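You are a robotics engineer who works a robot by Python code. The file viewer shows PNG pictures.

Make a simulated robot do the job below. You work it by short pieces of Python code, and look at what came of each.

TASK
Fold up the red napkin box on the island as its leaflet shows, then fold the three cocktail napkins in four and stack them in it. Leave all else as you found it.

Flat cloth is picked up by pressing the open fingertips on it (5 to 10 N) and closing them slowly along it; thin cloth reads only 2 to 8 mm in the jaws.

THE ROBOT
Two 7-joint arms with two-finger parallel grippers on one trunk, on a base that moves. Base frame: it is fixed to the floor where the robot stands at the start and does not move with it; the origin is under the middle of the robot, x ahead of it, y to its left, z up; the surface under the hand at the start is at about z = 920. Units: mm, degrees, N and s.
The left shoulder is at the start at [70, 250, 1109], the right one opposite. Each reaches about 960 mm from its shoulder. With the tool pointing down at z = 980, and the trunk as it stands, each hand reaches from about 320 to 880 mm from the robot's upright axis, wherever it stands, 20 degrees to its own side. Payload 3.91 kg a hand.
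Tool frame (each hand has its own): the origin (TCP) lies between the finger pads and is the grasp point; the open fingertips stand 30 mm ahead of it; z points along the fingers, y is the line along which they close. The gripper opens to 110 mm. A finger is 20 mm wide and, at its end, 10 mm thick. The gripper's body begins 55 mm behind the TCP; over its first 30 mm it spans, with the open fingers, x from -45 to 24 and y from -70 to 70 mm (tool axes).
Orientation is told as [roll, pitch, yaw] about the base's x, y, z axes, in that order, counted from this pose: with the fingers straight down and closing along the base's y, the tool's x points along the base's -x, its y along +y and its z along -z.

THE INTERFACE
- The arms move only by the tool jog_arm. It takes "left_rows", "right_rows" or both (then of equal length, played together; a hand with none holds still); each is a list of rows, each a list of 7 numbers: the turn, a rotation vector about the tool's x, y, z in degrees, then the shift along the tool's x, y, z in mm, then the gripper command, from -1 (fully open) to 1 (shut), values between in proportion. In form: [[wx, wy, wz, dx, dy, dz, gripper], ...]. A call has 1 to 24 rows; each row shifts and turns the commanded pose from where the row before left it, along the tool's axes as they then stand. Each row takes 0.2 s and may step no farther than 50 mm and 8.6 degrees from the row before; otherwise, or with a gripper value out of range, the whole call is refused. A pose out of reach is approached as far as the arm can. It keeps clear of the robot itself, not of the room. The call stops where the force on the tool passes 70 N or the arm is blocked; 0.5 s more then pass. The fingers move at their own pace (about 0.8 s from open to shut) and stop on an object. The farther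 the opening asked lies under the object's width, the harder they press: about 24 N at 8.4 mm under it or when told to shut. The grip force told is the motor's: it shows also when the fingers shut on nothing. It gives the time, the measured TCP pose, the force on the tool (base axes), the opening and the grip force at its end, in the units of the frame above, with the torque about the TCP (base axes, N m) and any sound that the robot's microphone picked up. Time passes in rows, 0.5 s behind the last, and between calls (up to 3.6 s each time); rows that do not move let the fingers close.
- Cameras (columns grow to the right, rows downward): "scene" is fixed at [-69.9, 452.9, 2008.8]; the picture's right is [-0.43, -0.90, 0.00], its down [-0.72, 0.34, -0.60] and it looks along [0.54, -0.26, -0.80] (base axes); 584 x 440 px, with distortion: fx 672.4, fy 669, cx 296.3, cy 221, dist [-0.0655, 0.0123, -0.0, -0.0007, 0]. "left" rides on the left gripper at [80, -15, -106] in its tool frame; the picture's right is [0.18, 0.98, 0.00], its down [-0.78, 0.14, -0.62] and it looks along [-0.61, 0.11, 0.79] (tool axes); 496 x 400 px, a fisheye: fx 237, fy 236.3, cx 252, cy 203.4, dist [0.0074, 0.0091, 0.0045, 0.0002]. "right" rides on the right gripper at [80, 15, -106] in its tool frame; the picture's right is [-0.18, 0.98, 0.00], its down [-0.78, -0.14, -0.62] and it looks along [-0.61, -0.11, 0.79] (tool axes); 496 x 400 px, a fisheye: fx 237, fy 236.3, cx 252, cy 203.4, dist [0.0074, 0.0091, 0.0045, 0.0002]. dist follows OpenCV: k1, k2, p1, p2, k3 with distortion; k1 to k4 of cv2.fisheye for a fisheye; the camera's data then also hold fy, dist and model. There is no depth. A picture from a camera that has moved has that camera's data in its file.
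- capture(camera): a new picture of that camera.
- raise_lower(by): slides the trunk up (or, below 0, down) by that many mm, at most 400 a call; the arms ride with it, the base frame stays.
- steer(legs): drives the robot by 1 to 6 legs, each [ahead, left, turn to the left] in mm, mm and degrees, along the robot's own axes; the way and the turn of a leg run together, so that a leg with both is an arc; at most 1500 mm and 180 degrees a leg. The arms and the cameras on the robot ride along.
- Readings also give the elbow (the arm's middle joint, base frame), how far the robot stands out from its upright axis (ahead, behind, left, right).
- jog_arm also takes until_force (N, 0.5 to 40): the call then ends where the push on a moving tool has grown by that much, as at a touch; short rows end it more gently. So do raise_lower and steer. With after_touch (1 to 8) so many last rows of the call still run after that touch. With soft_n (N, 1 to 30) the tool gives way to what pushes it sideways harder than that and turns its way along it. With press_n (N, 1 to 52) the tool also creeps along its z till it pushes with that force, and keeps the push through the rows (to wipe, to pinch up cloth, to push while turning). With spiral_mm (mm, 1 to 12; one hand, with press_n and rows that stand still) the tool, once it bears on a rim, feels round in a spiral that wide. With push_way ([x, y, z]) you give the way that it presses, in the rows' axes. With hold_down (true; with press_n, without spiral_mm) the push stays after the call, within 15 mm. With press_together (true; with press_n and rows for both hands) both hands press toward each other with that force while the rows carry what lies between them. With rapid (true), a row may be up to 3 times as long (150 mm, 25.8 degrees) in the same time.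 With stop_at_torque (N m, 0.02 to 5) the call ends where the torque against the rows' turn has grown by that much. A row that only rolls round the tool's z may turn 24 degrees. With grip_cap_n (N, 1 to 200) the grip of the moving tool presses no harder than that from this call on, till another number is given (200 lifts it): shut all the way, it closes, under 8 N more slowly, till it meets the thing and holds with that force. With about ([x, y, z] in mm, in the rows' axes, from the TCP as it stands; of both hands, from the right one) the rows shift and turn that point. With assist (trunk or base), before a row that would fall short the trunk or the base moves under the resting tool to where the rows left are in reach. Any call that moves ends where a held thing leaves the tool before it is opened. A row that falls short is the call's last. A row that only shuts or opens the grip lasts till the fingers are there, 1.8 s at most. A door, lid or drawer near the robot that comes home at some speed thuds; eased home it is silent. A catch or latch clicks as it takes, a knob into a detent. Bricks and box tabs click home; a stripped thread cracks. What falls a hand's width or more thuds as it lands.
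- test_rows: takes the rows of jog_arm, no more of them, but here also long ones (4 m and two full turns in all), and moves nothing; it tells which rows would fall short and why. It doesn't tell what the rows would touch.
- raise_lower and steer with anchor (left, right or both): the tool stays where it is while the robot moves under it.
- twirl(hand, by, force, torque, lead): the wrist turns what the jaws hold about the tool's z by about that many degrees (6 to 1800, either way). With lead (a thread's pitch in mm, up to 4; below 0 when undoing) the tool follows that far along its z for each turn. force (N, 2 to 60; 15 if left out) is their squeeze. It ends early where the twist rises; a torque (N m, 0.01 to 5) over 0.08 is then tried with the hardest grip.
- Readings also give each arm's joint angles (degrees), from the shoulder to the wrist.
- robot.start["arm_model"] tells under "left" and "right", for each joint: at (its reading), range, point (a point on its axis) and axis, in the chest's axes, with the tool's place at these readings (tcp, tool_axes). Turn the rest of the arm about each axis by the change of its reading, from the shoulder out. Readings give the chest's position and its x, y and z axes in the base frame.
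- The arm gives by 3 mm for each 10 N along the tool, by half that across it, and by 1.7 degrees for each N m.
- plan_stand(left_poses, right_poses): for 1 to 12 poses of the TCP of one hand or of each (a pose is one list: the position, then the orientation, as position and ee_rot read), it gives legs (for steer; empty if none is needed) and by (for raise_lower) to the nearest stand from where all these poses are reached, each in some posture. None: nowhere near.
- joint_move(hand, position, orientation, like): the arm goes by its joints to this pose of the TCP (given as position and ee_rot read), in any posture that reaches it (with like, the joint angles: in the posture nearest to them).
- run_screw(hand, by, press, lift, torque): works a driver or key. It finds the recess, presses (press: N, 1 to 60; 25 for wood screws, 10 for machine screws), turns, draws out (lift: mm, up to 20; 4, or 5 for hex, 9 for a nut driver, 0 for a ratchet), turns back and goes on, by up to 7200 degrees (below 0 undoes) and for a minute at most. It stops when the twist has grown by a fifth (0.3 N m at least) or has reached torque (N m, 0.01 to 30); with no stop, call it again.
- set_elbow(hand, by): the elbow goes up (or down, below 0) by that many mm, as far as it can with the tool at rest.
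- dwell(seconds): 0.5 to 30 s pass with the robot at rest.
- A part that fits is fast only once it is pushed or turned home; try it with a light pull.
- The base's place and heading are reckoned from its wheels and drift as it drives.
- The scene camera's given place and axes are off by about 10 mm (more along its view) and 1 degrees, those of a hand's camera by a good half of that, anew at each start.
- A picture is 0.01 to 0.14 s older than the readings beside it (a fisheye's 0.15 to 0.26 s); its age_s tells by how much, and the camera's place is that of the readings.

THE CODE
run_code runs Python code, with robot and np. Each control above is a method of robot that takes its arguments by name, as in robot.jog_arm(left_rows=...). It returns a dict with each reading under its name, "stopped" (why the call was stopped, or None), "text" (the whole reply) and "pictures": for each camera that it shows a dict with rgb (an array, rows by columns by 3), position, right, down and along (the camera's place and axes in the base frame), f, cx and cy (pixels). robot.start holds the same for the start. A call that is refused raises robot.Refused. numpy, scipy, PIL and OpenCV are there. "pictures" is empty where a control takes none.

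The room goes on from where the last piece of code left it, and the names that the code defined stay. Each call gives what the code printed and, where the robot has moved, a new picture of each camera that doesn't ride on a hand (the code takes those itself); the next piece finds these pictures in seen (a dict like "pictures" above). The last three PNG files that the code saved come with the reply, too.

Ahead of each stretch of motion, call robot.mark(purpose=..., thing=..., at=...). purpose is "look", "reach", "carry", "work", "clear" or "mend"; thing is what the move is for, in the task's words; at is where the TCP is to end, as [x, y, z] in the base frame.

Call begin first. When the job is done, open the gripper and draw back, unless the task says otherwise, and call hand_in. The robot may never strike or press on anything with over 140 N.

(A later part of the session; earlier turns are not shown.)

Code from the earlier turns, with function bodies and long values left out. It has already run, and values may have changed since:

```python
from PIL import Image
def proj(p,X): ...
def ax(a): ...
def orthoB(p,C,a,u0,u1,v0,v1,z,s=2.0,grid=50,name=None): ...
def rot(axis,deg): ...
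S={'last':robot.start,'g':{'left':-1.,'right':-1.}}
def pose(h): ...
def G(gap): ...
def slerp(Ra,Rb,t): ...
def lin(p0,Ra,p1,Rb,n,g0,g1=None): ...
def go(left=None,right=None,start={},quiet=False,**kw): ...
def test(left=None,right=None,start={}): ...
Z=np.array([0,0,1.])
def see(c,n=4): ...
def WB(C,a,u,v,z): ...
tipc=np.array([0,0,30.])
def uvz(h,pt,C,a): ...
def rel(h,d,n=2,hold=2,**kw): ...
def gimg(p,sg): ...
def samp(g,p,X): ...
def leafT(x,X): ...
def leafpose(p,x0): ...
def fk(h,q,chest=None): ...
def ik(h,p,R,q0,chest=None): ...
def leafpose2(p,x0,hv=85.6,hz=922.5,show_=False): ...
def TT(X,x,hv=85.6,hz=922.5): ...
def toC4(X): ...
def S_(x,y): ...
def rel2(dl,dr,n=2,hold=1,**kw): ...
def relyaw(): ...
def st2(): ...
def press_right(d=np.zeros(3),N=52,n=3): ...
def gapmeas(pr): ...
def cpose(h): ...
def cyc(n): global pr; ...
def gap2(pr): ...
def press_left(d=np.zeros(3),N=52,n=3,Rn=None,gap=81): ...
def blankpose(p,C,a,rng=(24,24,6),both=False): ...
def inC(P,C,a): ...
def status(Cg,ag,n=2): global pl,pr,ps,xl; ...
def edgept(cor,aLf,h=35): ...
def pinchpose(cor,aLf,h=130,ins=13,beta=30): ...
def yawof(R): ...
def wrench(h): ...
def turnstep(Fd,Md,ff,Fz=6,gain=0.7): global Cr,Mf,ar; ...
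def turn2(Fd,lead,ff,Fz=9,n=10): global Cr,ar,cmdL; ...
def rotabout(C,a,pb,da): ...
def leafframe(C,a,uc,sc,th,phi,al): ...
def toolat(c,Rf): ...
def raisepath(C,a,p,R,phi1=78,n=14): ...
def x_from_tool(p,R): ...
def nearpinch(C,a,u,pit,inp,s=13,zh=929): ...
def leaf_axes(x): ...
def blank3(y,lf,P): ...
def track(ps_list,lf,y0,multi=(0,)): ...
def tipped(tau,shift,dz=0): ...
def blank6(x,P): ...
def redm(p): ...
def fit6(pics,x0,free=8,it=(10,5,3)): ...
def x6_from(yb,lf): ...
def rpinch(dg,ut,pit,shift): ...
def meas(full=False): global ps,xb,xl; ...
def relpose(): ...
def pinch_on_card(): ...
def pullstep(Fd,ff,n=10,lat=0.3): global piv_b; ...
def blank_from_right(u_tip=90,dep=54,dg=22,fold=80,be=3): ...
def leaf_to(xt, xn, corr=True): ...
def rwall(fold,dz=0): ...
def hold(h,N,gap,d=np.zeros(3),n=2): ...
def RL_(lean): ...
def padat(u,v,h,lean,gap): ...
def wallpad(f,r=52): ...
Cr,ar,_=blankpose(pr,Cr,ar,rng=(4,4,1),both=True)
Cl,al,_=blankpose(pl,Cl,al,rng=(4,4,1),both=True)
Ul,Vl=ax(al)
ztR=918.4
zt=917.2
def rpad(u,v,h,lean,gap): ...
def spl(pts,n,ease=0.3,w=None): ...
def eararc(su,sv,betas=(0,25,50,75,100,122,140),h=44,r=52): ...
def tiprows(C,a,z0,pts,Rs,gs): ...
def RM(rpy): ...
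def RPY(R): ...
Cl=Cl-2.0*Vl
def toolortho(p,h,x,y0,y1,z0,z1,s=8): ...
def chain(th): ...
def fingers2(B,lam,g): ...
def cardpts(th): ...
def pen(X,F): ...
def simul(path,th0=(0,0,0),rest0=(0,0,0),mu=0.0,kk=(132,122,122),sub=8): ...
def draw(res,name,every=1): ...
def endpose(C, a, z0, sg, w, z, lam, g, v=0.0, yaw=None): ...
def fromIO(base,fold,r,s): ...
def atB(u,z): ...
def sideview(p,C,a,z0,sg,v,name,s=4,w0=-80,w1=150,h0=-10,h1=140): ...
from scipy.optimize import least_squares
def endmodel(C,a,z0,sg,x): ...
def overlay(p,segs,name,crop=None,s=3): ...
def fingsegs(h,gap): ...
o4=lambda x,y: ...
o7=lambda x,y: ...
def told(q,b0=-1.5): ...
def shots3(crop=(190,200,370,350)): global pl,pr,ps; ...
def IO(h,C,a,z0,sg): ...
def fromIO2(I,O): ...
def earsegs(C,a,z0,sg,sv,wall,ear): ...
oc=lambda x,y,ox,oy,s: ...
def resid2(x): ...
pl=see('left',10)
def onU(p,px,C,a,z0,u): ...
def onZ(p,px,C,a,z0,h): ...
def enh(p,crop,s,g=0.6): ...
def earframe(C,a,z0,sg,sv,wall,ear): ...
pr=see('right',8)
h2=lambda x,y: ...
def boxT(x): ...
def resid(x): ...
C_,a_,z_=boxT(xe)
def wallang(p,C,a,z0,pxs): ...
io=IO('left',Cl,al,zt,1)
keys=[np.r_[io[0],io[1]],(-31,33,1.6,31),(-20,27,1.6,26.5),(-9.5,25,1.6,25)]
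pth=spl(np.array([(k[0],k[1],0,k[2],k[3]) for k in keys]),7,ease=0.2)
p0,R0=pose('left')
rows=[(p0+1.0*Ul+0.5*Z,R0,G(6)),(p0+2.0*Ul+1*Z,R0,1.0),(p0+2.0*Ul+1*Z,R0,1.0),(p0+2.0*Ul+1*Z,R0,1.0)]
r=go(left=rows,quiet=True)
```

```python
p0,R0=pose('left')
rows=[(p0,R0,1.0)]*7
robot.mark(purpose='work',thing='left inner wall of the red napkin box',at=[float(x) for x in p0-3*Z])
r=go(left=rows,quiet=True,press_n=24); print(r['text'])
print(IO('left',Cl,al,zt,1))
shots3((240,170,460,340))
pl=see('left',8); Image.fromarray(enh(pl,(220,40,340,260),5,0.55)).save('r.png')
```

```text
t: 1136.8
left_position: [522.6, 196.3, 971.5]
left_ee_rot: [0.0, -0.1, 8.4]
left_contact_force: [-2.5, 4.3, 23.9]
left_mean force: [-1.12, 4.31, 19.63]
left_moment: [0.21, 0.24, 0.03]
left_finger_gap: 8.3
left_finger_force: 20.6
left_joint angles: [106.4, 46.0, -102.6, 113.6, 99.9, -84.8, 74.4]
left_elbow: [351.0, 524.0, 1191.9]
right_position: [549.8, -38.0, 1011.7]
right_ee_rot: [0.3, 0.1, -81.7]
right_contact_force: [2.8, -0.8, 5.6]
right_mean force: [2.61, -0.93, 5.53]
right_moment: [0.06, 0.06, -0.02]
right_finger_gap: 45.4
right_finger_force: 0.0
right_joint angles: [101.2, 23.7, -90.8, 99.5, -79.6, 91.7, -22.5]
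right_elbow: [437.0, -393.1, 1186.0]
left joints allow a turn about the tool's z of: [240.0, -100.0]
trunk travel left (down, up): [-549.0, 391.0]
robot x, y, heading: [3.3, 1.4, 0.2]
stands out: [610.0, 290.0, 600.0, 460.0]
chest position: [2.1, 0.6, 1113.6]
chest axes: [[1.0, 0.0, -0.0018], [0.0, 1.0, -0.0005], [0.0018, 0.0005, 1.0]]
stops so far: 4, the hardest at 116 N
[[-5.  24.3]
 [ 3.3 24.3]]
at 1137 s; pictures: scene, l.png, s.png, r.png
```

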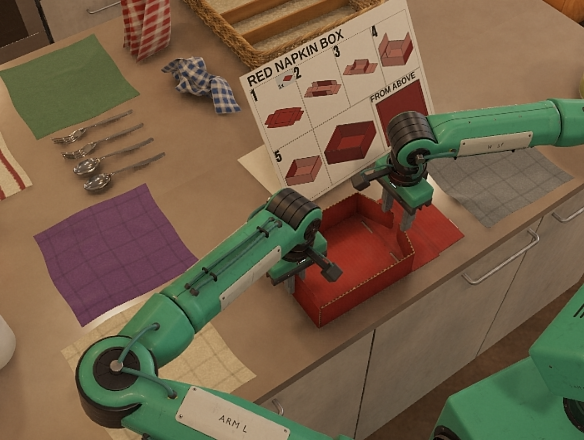

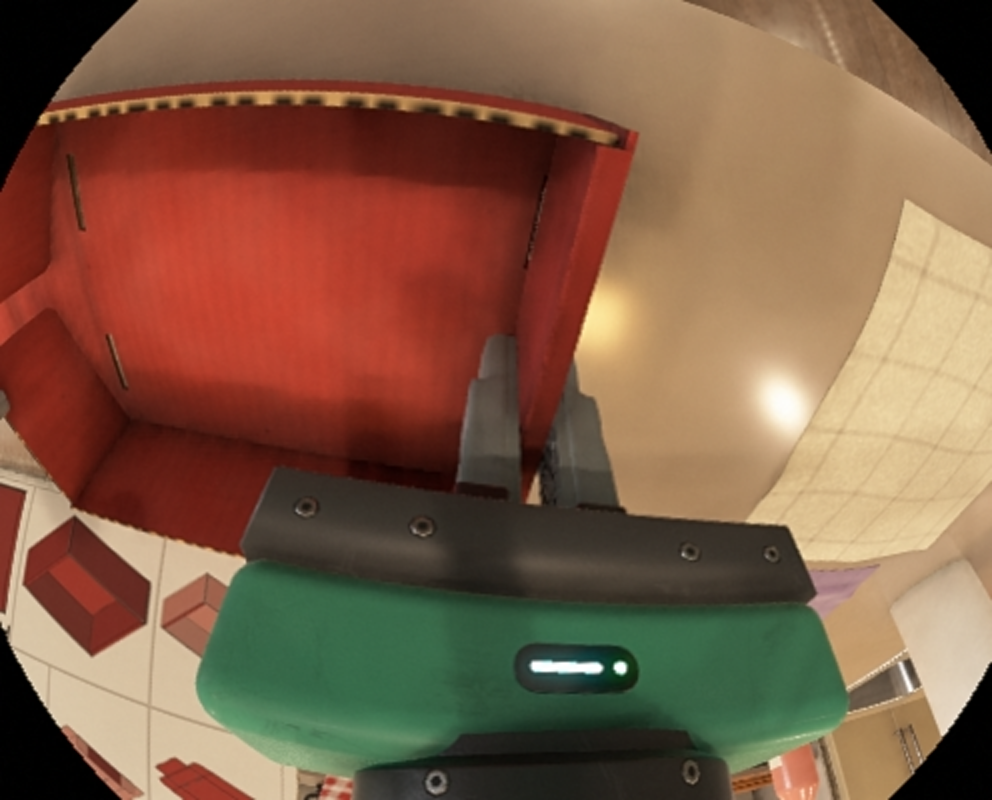

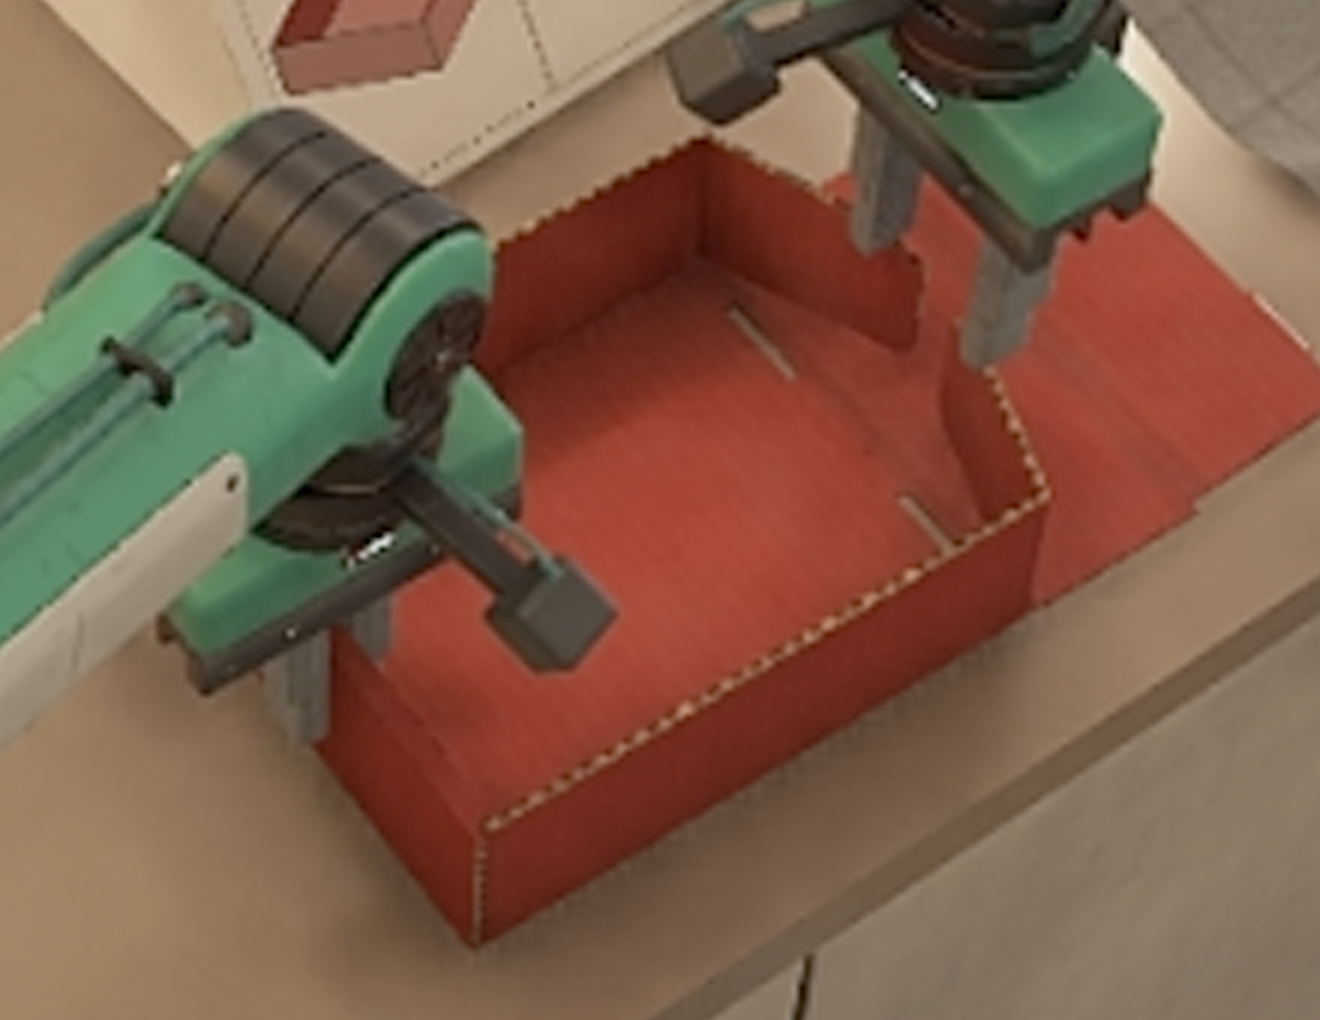

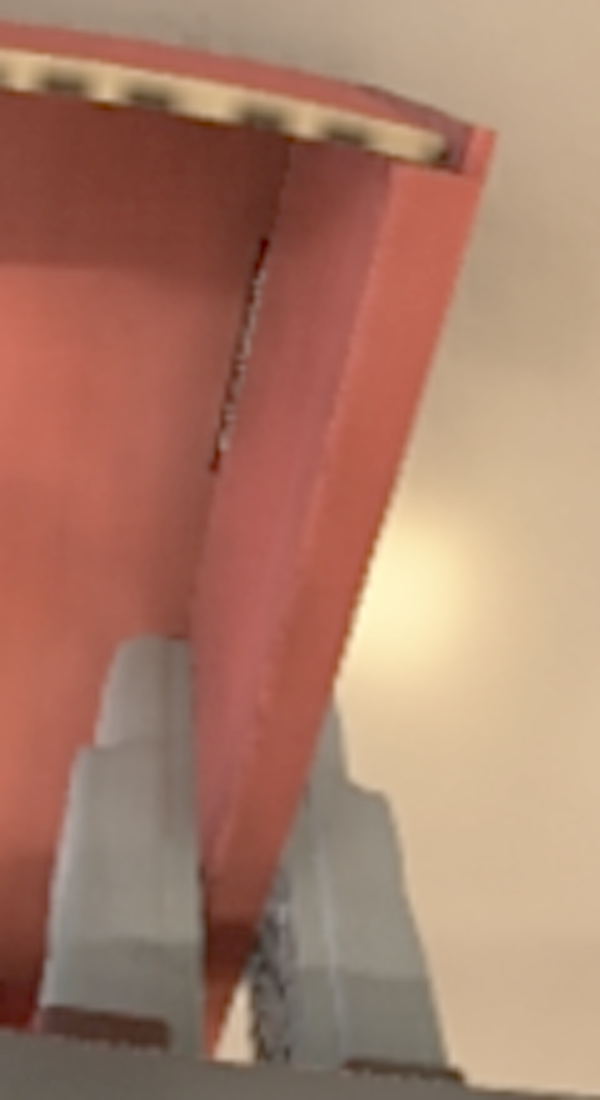

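```python
print([k for k in r.keys()])
Cq,aq=Cl+0*Ul,al
orthoB(pl,Cl,al,80,125,-95,10,zt+1.5,s=9,grid=10,name='a.png');
print(inC(pl['position'],Cl,al),pl['position'][2]-zt)
for nm,q in (('slot near end',oc(265,240,220,40,5)),('slot far end',oc(215,470,220,40,5)),('floor line',oc(290,150,220,40,5)),('floor line',oc(193,600,220,40,5)),('rslot',h2(70,155)),('rslot',h2(82,229))): print(nm,onZ(pl,q,Cl,al,zt,3),onZ(pl,q,Cl,al,zt,1))
for nm,q in (('top in',oc(392,168,220,40,5)),('top out',oc(495,132,220,40,5)),('top out',oc(460,175,220,40,5))): print(nm,onZ(pl,q,Cl,al,zt,70),onZ(pl,q,Cl,al,zt,67))
```

```text
['stopped', 'text', 't', 'left_position', 'left_ee_rot', 'left_contact_force', 'left_mean force', 'left_moment', 'left_finger_gap', 'left_finger_force', 'left_joint angles', 'left_elbow', 'right_position', 'right_ee_rot', 'right_contact_force', 'right_mean force', 'right_moment', 'right_finger_gap', 'right_finger_force', 'right_joint angles', 'right_elbow', "left joints allow a turn about the tool's z of", 'trunk travel left (down, up)', 'robot x, y, heading', 'stands out', 'chest position', 'chest axes', 'stops so far', 'pictures']
[ 85.49 -88.52] 164.97544042082563
slot near end [102.  -62.8] [102.2 -62.5]
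slot far end [102.1 -28.2] [102.3 -27.4]
floor line [102.7 -75.7] [102.9 -75.5]
floor line [103.1  -6.5] [103.3  -5.5]
rslot [-97.5 -62.3] [-99.8 -62. ]
rslot [-97.4 -28.1] [-99.7 -27.3]
top in [103.6 -81.4] [104.1 -81.2]
top out [110.7 -86.3] [111.5 -86.3]
top out [108.9 -82.2] [109.7 -82. ]
at 1137 s; pictures: a.png
```

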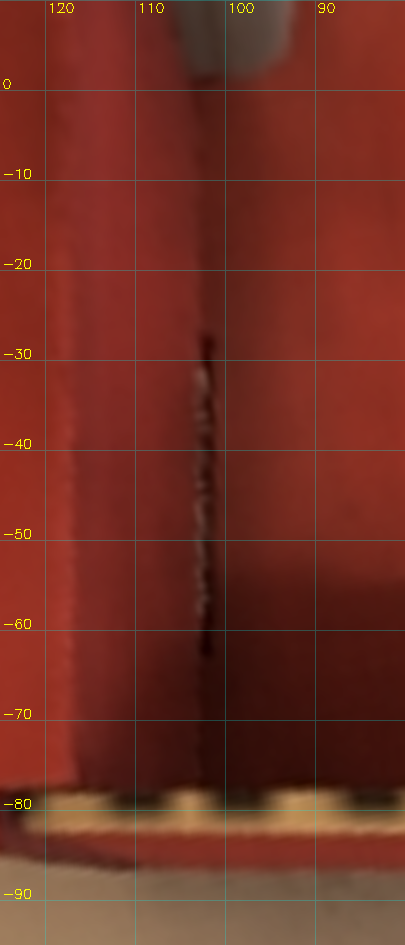

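```python
p0,R0=pose('left')
rows=lin(p0,R0,p0-9*Z,R0,5,1.0)+[(p0-9*Z,R0,1.0)]*2
robot.mark(purpose='work',thing='left inner wall of the red napkin box',at=[float(x) for x in p0-3*Z])
r=go(left=rows)
print(IO('left',Cl,al,zt,1))
pl=see('left',8); Image.fromarray(enh(pl,(220,40,340,260),5,0.55)).save('r.png')
```

```text
t 1138.3 stopped: None
  left p [522.7, 195.9, 964.7] rpy [0.0, -0.5, 8.5] F [-2.3, 6.3, 27.9] M [0.23, 0.13, 0.03] gap 8.8 gf 21.5 
     q [105.7, 46.0, -102.9, 113.8, 98.9, -84.2, 74.6] elb [351.9, 524.1, 1189.0]
  right p [549.6, -37.8, 1011.7] rpy [0.3, 0.0, -81.6] F [2.4, -1.1, 5.4] M [0.05, 0.04, -0.01] gap 45.6 gf 0.0 
     q [101.2, 23.7, -90.8, 99.5, -79.6, 91.7, -22.5] elb [437.0, -393.1, 1186.0]
   left joints allow a turn about the tool's z of: [240.0, -100.0] | stops so far: 4, the hardest at 116 N
[[-5.6 17.5]
 [ 3.2 17.5]]
at 1138 s; pictures: scene, r.png
```

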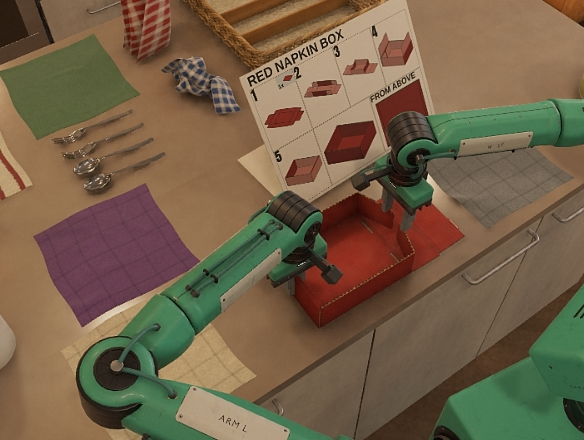

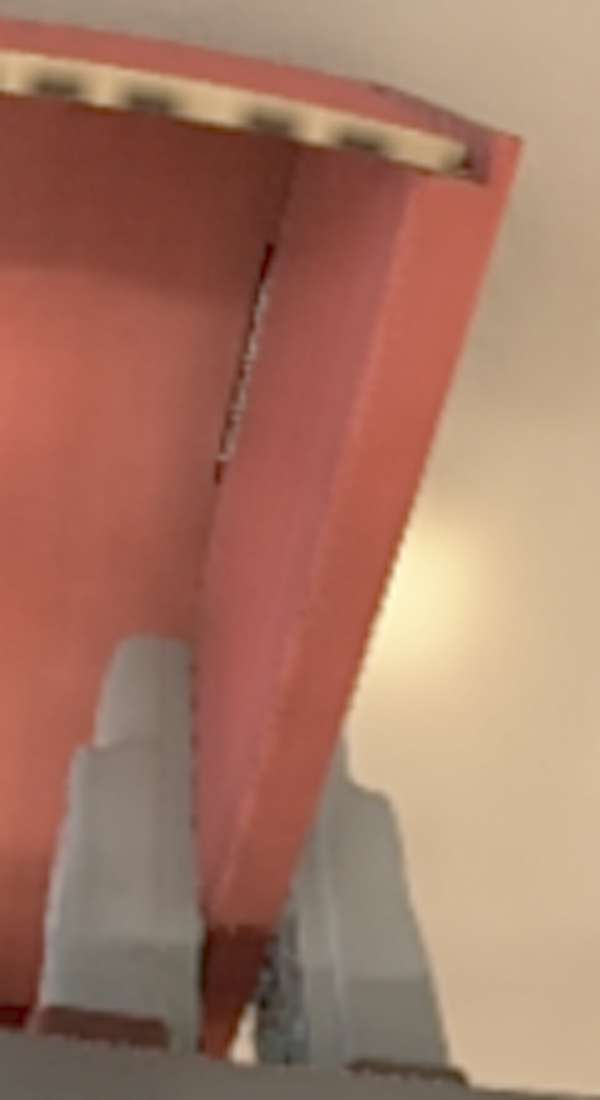

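```python
pr=see('right',8);ps=see('scene',16);pl=see('left',16)
Image.fromarray(enh(ps,(285,255,345,335),14,0.6)).save('a.png')
Image.fromarray(enh(pl,(0,30,340,300),3,0.55)).save('b.png')
Image.fromarray(enh(pr,(50,0,400,200),3,0.55)).save('c.png')
```

```text
at 1138 s; pictures: a.png, b.png, c.png
```

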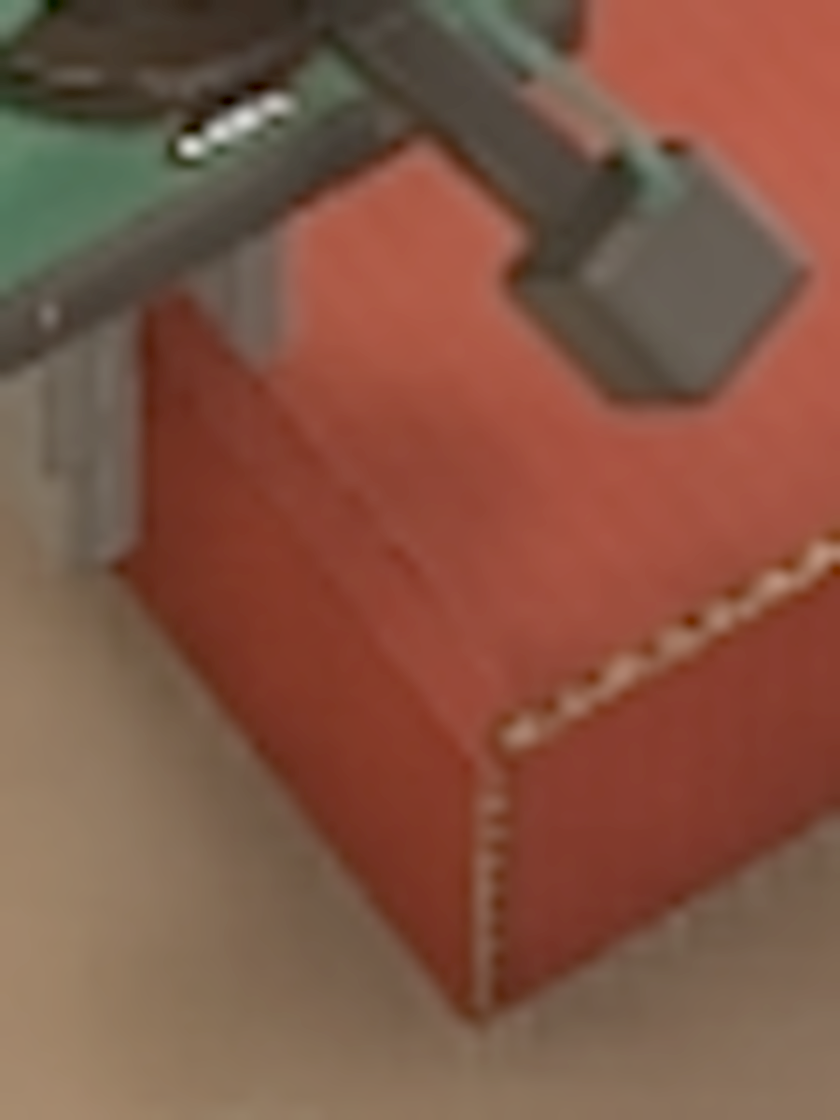

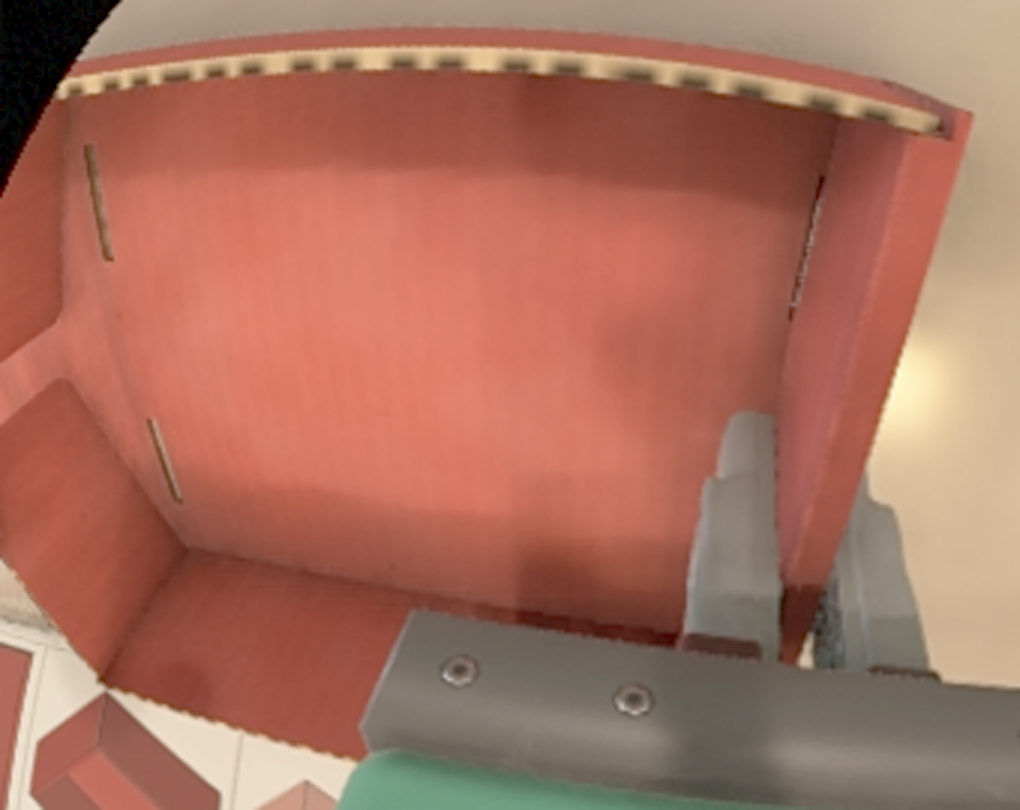

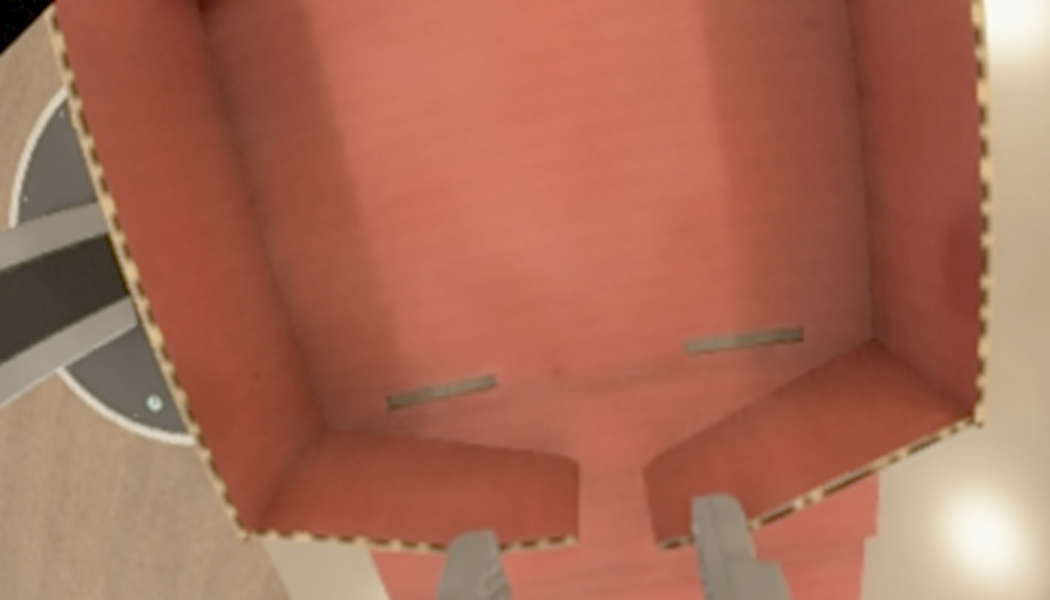

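```python
def fitfloor(p,C,a,z0,pts):
    def rs(x):
        U_,V_=ax(a); C2=C+x[0]*U_+x[1]*V_
        return np.r_[(proj(p,np.array([WB(C2,a+x[3],u,v,z0+x[2]+h) for (u,v,h),_ in pts]))-np.array([q for _,q in pts])).ravel(),0.3*x[2]]
    s=least_squares(rs,np.zeros(4)); U_,V_=ax(a); print('fit',np.round(s.x,1),np.round(np.abs(s.fun).max(),1)); return C+s.x[0]*U_+s.x[1]*V_,a+s.x[3],z0+s.x[2]
o=lambda x,y:oc(x,y,50,0,3)
CR_,aR_,zR_=fitfloor(pr,Cr,ar,ztR,[((-100.7,-63,2),o(389,404)),((-100.7,-28,2),o(496,381)),((-100.7,28,2),o(687,348)),((-100.7,63,2),o(803,334))])
print(wallang(pr,CR_,aR_,zR_,[o(243,532),o(977,417),o(70,80),o(985,100)]))
print([onZ(pr,q,CR_,aR_,zR_,3) for q in (o(325,430),o(876,340),o(210,40),o(853,40))])
o=lambda x,y:oc(x,y,0,30,3)
CL_,aL_,zL_=fitfloor(pl,Cl,al,zt,[((-100.7,-63,2),o(89,146)),((-100.7,-28,2),o(109,260)),((-100.7,28,2),o(152,420)),((-100.7,63,2),o(180,501)),((99.5,-63,3),o(822,177)),((99.5,-28,3),o(792,320))])
print(wallang(pl,CL_,aL_,zL_,[o(460,58),o(900,115),o(103,680),o(340,752)]))
print([onZ(pl,q,CL_,aL_,zL_,3) for q in (o(835,125),o(780,400),o(188,548),o(410,595),o(885,80))])
print([onZ(pl,q,CL_,aL_,zL_,69.5) for q in (o(908,135),o(972,113),o(950,140),o(838,450),o(868,470))])
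```

```text
fit [ 0.1 -0.4  1.  -0.1] 0.5
[(-1, np.float64(90.3)), (1, np.float64(88.5)), (-1, np.float64(90.4)), (1, np.float64(87.5))]
[array([-103.7,  -86.1]), array([-104.4,   85.3]), array([ 22.4, -83.2]), array([-16.5,  84.8])]
fit [ 2.6  0.4 -0.5  0.1] 0.7
[(-1, np.float64(91.7)), (-1, np.float64(91.7)), (1, np.float64(90.5)), (1, np.float64(90.5))]
[array([ 99.7, -74.7]), array([101.1,  -6.7]), array([-104.4,   84.3]), array([-6.8, 85. ]), array([107.7, -86.6])]
[array([101.3, -81.6]), array([108.3, -86.4]), array([106.5, -82.4]), array([103.3, -35.3]), array([108.7, -32.7])]
at 1138 s; pictures: none, as the robot has not moved
```

```python
p0,R0=pose('left')
rows=[(p0+h*Z,R0,1.0) for h in (1,2,3,3,3,3)]
robot.mark(purpose='work',thing='left inner wall of the red napkin box',at=[float(x) for x in p0-5*Z])
r=go(left=rows,grip_cap_n=5)
print(IO('left',Cl,al,zt,1))
pl=see('left',8); Image.fromarray(enh(pl,(220,40,340,260),5,0.55)).save('r.png')
```

```text
t 1139.6 stopped: None
  left p [523.5, 195.5, 956.6] rpy [-0.1, -0.1, 8.3] F [2.8, 1.7, 3.0] M [0.11, 0.02, 0.03] gap 9.1 gf 5.4 
     q [105.2, 46.0, -103.2, 114.0, 98.4, -83.6, 74.7] elb [353.1, 524.1, 1185.9]
  right p [550.1, -37.8, 1011.7] rpy [0.2, 0.1, -81.6] F [0.1, -1.0, 5.7] M [0.0, 0.04, -0.02] gap 45.8 gf 0.0 
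     q [101.3, 23.8, -90.7, 99.8, -79.5, 91.8, -22.3] elb [436.9, -392.9, 1186.9]
   left joints allow a turn about the tool's z of: [240.0, -100.0] | stops so far: 4, the hardest at 116 N
[[-6.3  9.4]
 [ 2.8  9.4]]
at 1140 s; pictures: scene, r.png
```

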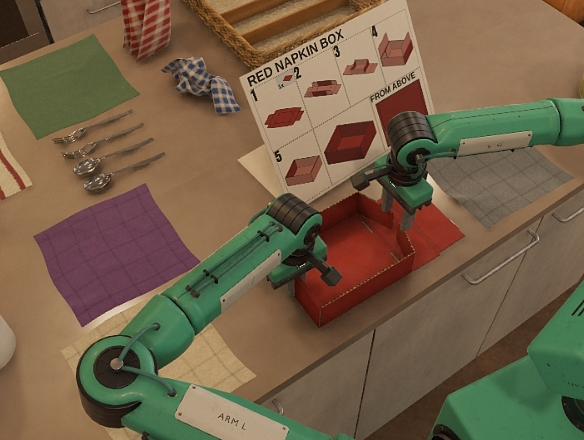

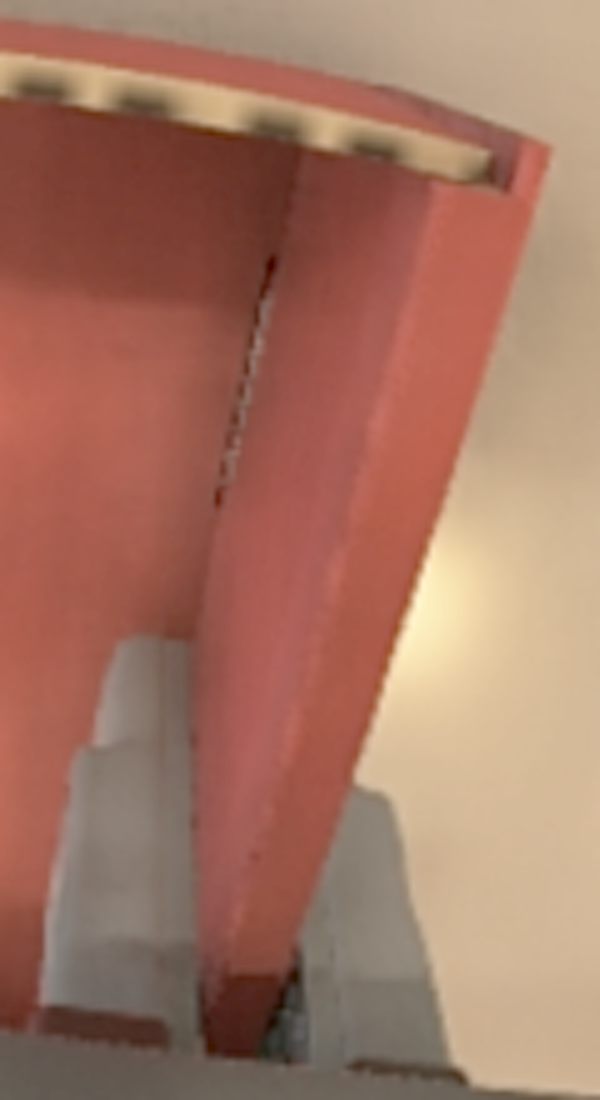

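```python
p0,R0=pose('left')
rows=[(p0-d*Ul,R0,G(g)) for d,g in ((1,12.5),(2,12.5),(2.5,16),(3,16),(3,16))]
robot.mark(purpose='work',thing='left inner wall of the red napkin box',at=[float(x) for x in p0-3*Ul])
r=go(left=rows,grip_cap_n=200)
print(IO('left',Cl,al,zt,1))
pl=see('left',8); Image.fromarray(enh(pl,(220,40,340,260),5,0.55)).save('r.png')
```

```text
t 1141.1 stopped: None
  left p [523.4, 192.3, 955.0] rpy [-0.2, -0.1, 8.3] F [0.4, -1.4, 0.1] M [-0.03, 0.06, 0.0] gap 16.5 gf 0.3 
     q [104.9, 45.7, -103.1, 114.0, 98.4, -83.4, 75.0] elb [355.0, 522.1, 1184.9]
  right p [550.1, -38.0, 1011.6] rpy [0.2, 0.1, -81.6] F [0.5, -0.8, 5.8] M [0.05, 0.07, -0.04] gap 45.8 gf 0.1 
     q [101.3, 23.8, -90.7, 99.7, -79.5, 91.8, -22.3] elb [436.9, -392.9, 1186.9]
   left joints allow a turn about the tool's z of: [240.0, -100.0] | stops so far: 4, the hardest at 116 N
[[-13.2   7.8]
 [  3.3   7.8]]
at 1141 s; pictures: scene, r.png
```

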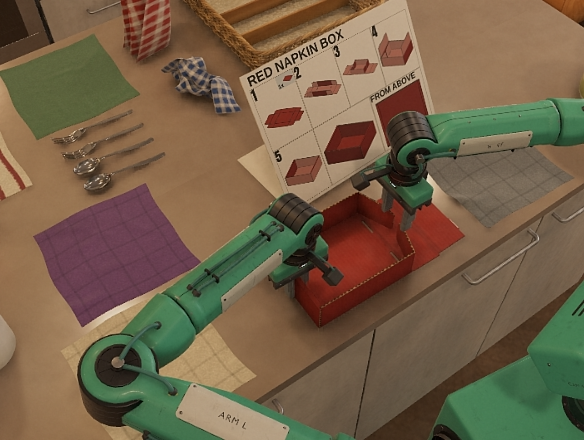

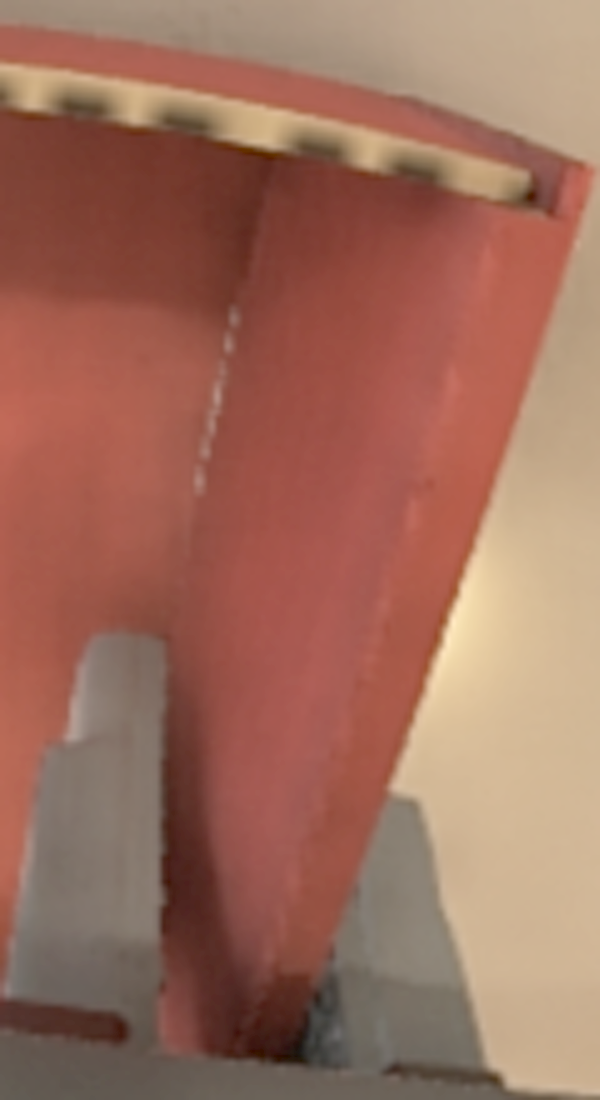

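```python
t0=uvz('left',tipc,Cl,al); t0[2]-=zt; R0=pose('left')[1]; print(t0)
RP=rot(Ul,34)@RM([0,0,al]); print(RP[:,2]@Vl, RPY(RP))
n=7; pts=[];Rs=[]
for i in range(1,n+1):
    t=i/n; s=t*t*(3-2*t)*0.5+0.5*t
    pts.append((t0[0]+2.5*t**2,t0[1]+(-42-t0[1])*s,t0[2]+(21-t0[2])*s)); Rs.append(slerp(R0,RP,s))
gs=[G(16)]*5+[G(13)]*2
pathL=tiprows(Cl,al,zt,pts,Rs,gs)
for p,R,g in pathL:
    e=p+R@np.array([-24,0,-55]); e2=p+R@np.array([-45,0,-75]); print(np.round(inC(e,Cl,al)),round(e[2]-zt),np.round(inC(e2,Cl,al)),round(e2[2]-zt))
test(left=pathL)
```

```text
[102.42  -0.91   7.8 ]
-0.5591929034707469 [ 0.   34.    8.28]
[103.  24.] 93 [103.  46.] 111
[103.  25.] 92 [103.  49.] 109
[103.  26.] 90 [103.  51.] 104
[103.  26.] 87 [103.  53.] 99
[104.  26.] 84 [104.  54.] 93
[104.  26.] 81 [104.  54.] 87
[105.  25.] 78 [105.  54.] 83
every row is in reach
at 1141 s; pictures: scene
```

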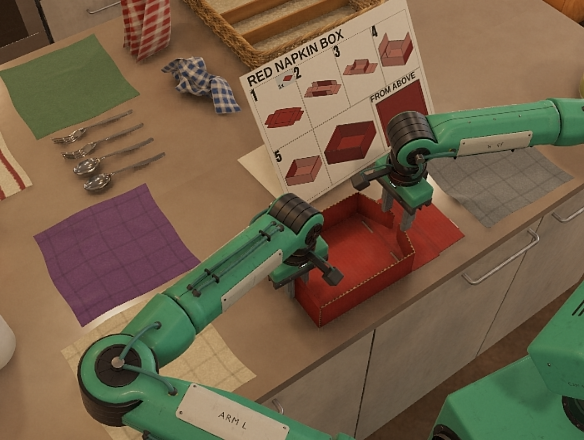

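```python
pP=pathL[-1][0]
rows=pathL+[(pP+1.0*Ul,RP,1.0)]*2
robot.mark(purpose='work',thing='left inner wall of the red napkin box',at=[float(x) for x in pP])
r=go(left=rows,grip_cap_n=6)
print(IO('left',Cl,al,zt,1))
shots3((240,170,460,340))
```

```text
t 1143.8 stopped: None
  left p [499.8, 191.8, 965.2] rpy [-0.2, 33.1, 8.1] F [3.1, -2.6, 5.0] M [0.24, -0.49, -0.25] gap 14.6 gf 6.1 
     q [99.9, 41.8, -101.5, 99.2, 126.3, -98.3, 65.0] elb [376.9, 502.1, 1163.0]
  right p [550.3, -38.0, 1011.4] rpy [0.1, 0.1, -81.6] F [0.4, 0.3, 5.1] M [0.02, 0.11, -0.03] gap 46.1 gf 0.0 
     q [101.3, 23.7, -90.7, 99.6, -79.4, 91.8, -22.4] elb [437.1, -393.0, 1185.9]
   left joints allow a turn about the tool's z of: [240.0, -130.0] | stops so far: 4, the hardest at 116 N
[[-9.3 22.9]
 [ 5.3 22.8]]
at 1144 s; pictures: scene, l.png, r.png, s.png
```

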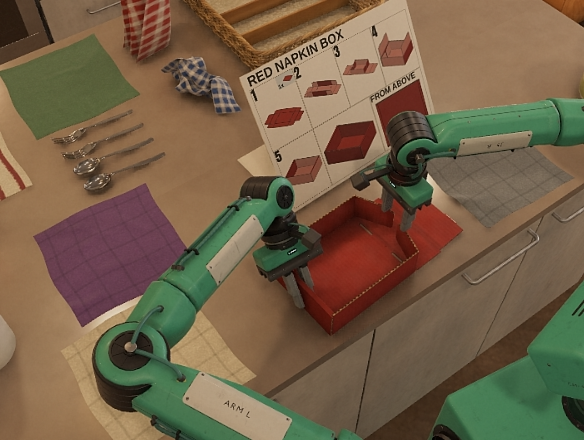

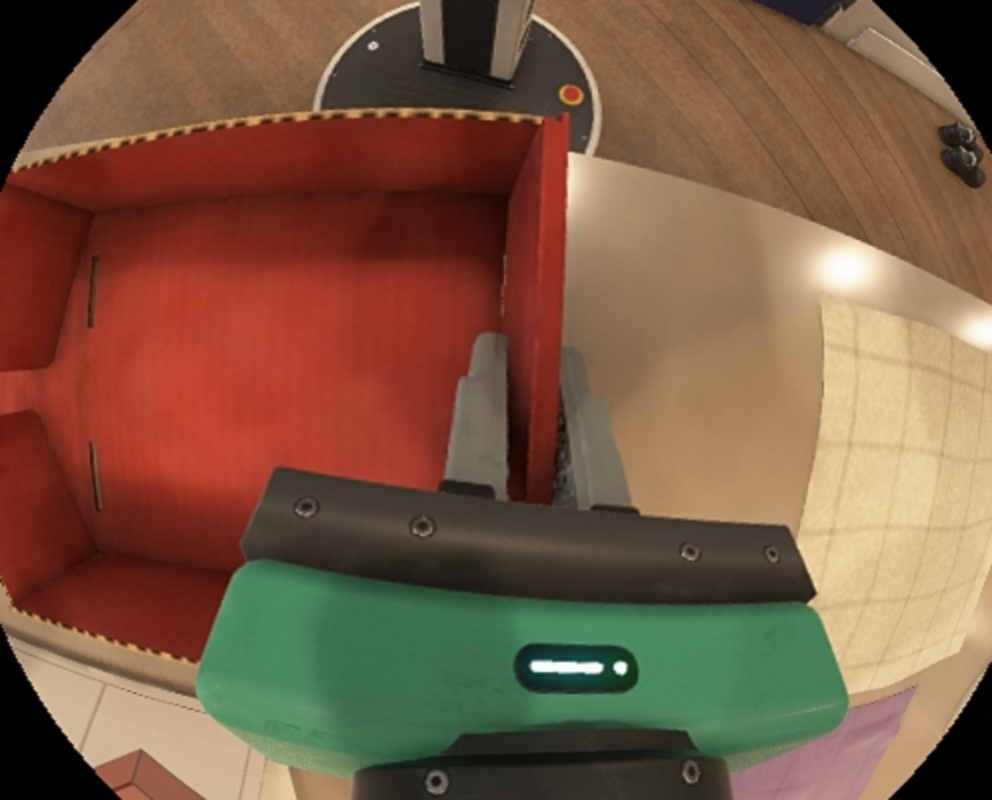

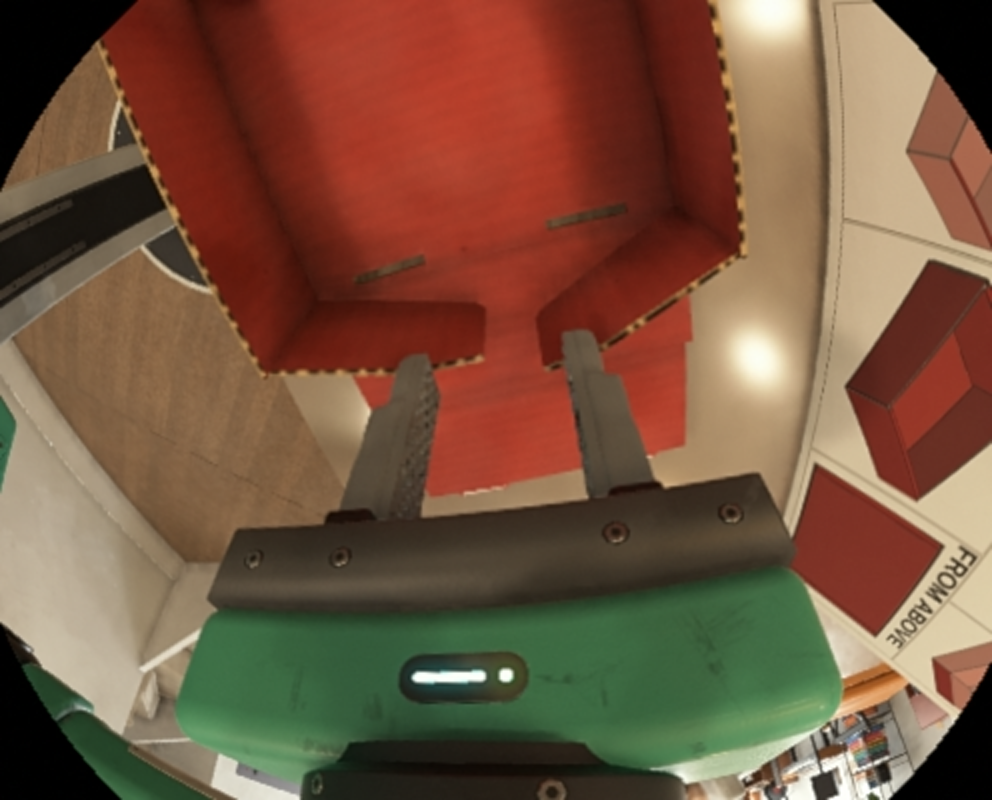

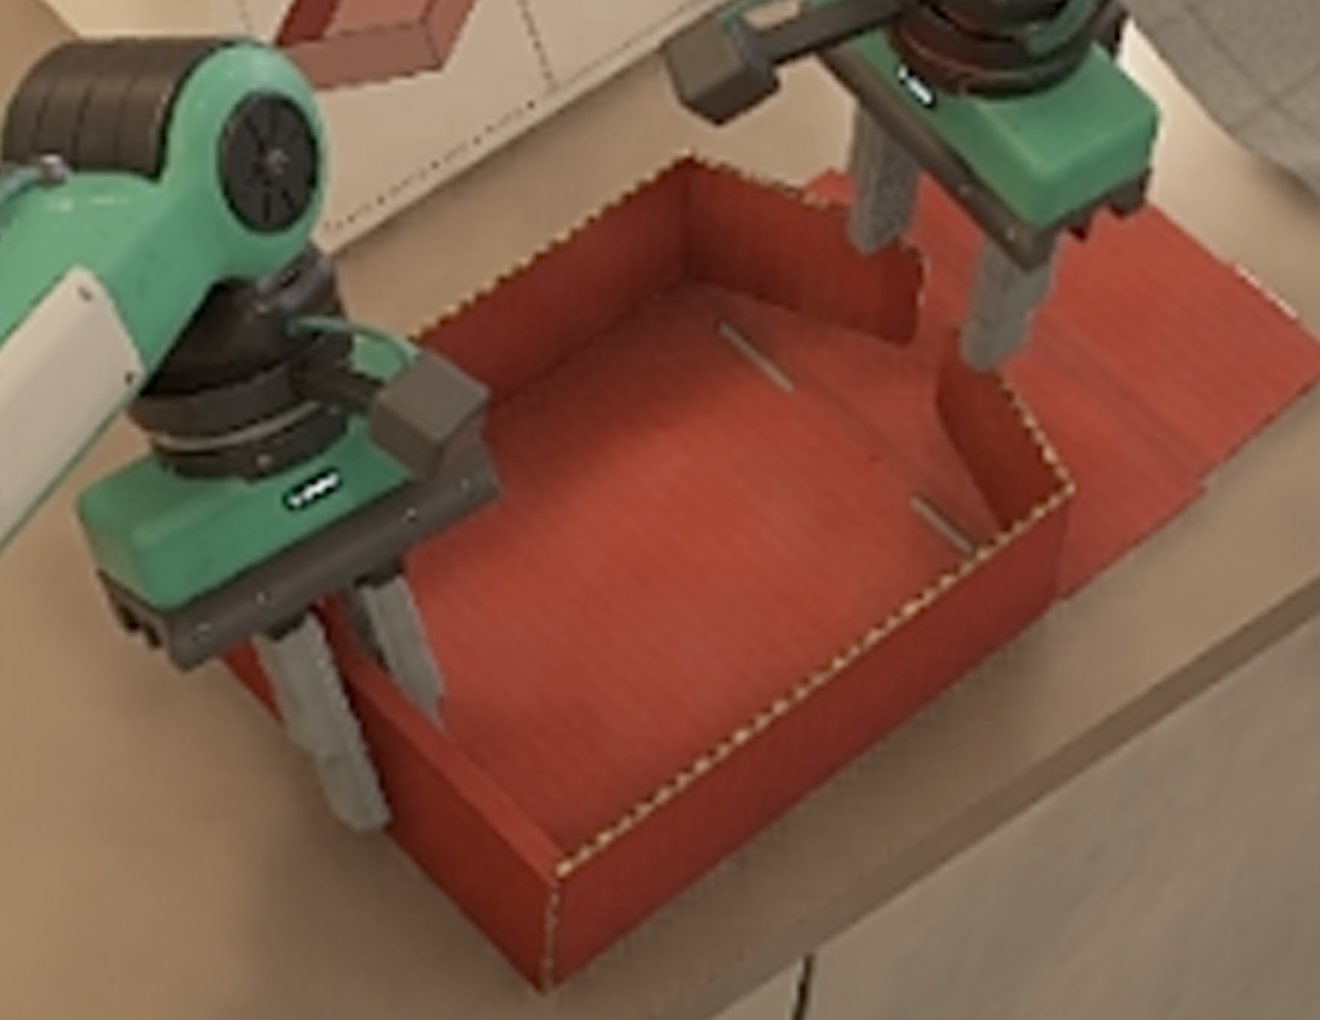

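```python
pl=see('left',8);pr=see('right',8)
CL_,aL_,zL_=fitfloor(pl,Cl,al,zt,[((-100.7,-63,2),h2(96,257)),((-100.7,-28,2),h2(91,326)),((-100.7,28,2),h2(91,443)),((-100.7,63,2),h2(100,510)),((-104,84.5,3),h2(98,548)),((-104,-84.5,3),h2(95,213)),((108.3,-86.5,68.5),h2(569,114))])
CR_,aR_,zR_=fitfloor(pr,Cr,ar,ztR,[((-100.7,-63,2),h2(358,281)),((-100.7,-28,2),h2(424,261)),((-100.7,28,2),h2(548,225)),((-100.7,63,2),h2(626,209)),((-104,84.8,3),h2(678,212)),((-104,-85.5,3),h2(317,301))])
print(aL_,aR_)
print([onZ(pl,q,CL_,aL_,zL_,69.5) for q in (h2(546,120),h2(569,114),h2(528,495),h2(552,497))],onZ(pl,h2(507,200),CL_,aL_,zL_,3),onZ(pl,h2(503,300),CL_,aL_,zL_,3))
p0,R0=pose('left')
for nm,q in (('tip',(0,0,30)),('TCP',(0,0,0)),('rail',(-24,0,-55)),('prot',(-45,0,-75))): print(nm,uvz('left',np.array(q),CL_,aL_)-[0,0,zL_])
F=np.array(S['last']['left_contact_force']);M=np.array(S['last']['left_moment']); print(F,M)
```

```text
fit [  3.1 -15.2  -0.2   5.9] 1.0
fit [  0.2 -12.2   1.5   5. ] 1.2
14.153063484497327 13.526362990466499
[array([101.9, -82.9]), array([108.3, -85.9]), array([101.7,  19.5]), array([108.1,  19.9])] [ 97.1 -81.8] [ 97.5 -39.9]
tip [104.38 -14.94  23.1 ]
TCP [102.76   1.36  48.23]
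rail [97.66 51.25 81.2 ]
prot [94.72 79.61 86.48]
[ 3.1 -2.6  5. ] [ 0.24 -0.49 -0.25]
at 1144 s; pictures: none, as the robot has not moved
```

```python
Cl,al,zt=CL_,aL_-0.2,zL_; Ul,Vl=ax(al); Cr,ar=CR_,aR_; Ur,Vr=ax(ar)
t0=uvz('left',tipc,Cl,al); t0[2]-=zt
cq=cpose('left'); RP=rot(Ul,33.5)@RM([0,0,al])
pT=WB(Cl,al,104.2,t0[1],zt+t0[2]+2.5)-30*RP[:,2]
rows=[(cq[0]+4*Z,slerp(cq[1],RP,0.2),1.0),((cq[0]+pT)/2+3*Z,slerp(cq[1],RP,0.6),1.0),(pT,RP,1.0),(pT,RP,1.0),(pT,RP,1.0)]
robot.mark(purpose='work',thing='left inner wall of the red napkin box',at=[float(x) for x in pT])
r=go(left=rows,start={'left':cq},grip_cap_n=8)
print(IO('left',Cl,al,zt,1))
pl=see('left',8); Image.fromarray(enh(pl,(200,40,340,270),5,0.55)).save('r.png')
```

```text
t 1145.4 stopped: None
  left p [500.3, 192.9, 968.3] rpy [0.6, 33.3, 13.9] F [2.3, -0.9, 0.2] M [0.17, -0.12, -0.06] gap 9.1 gf 9.0 
     q [100.2, 42.8, -101.5, 99.4, 127.3, -96.8, 69.6] elb [373.0, 507.9, 1164.1]
  right p [550.2, -37.7, 1011.1] rpy [0.0, 0.0, -81.6] F [-0.3, -0.5, 5.2] M [0.02, 0.17, -0.03] gap 46.1 gf 0.4 
     q [101.3, 23.8, -90.7, 99.6, -79.4, 91.9, -22.4] elb [437.1, -393.0, 1185.9]
   left joints allow a turn about the tool's z of: [250.0, -120.0] | stops so far: 4, the hardest at 116 N
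[[-7.9 26.2]
 [ 1.2 26.3]]
at 1145 s; pictures: scene, r.png
```

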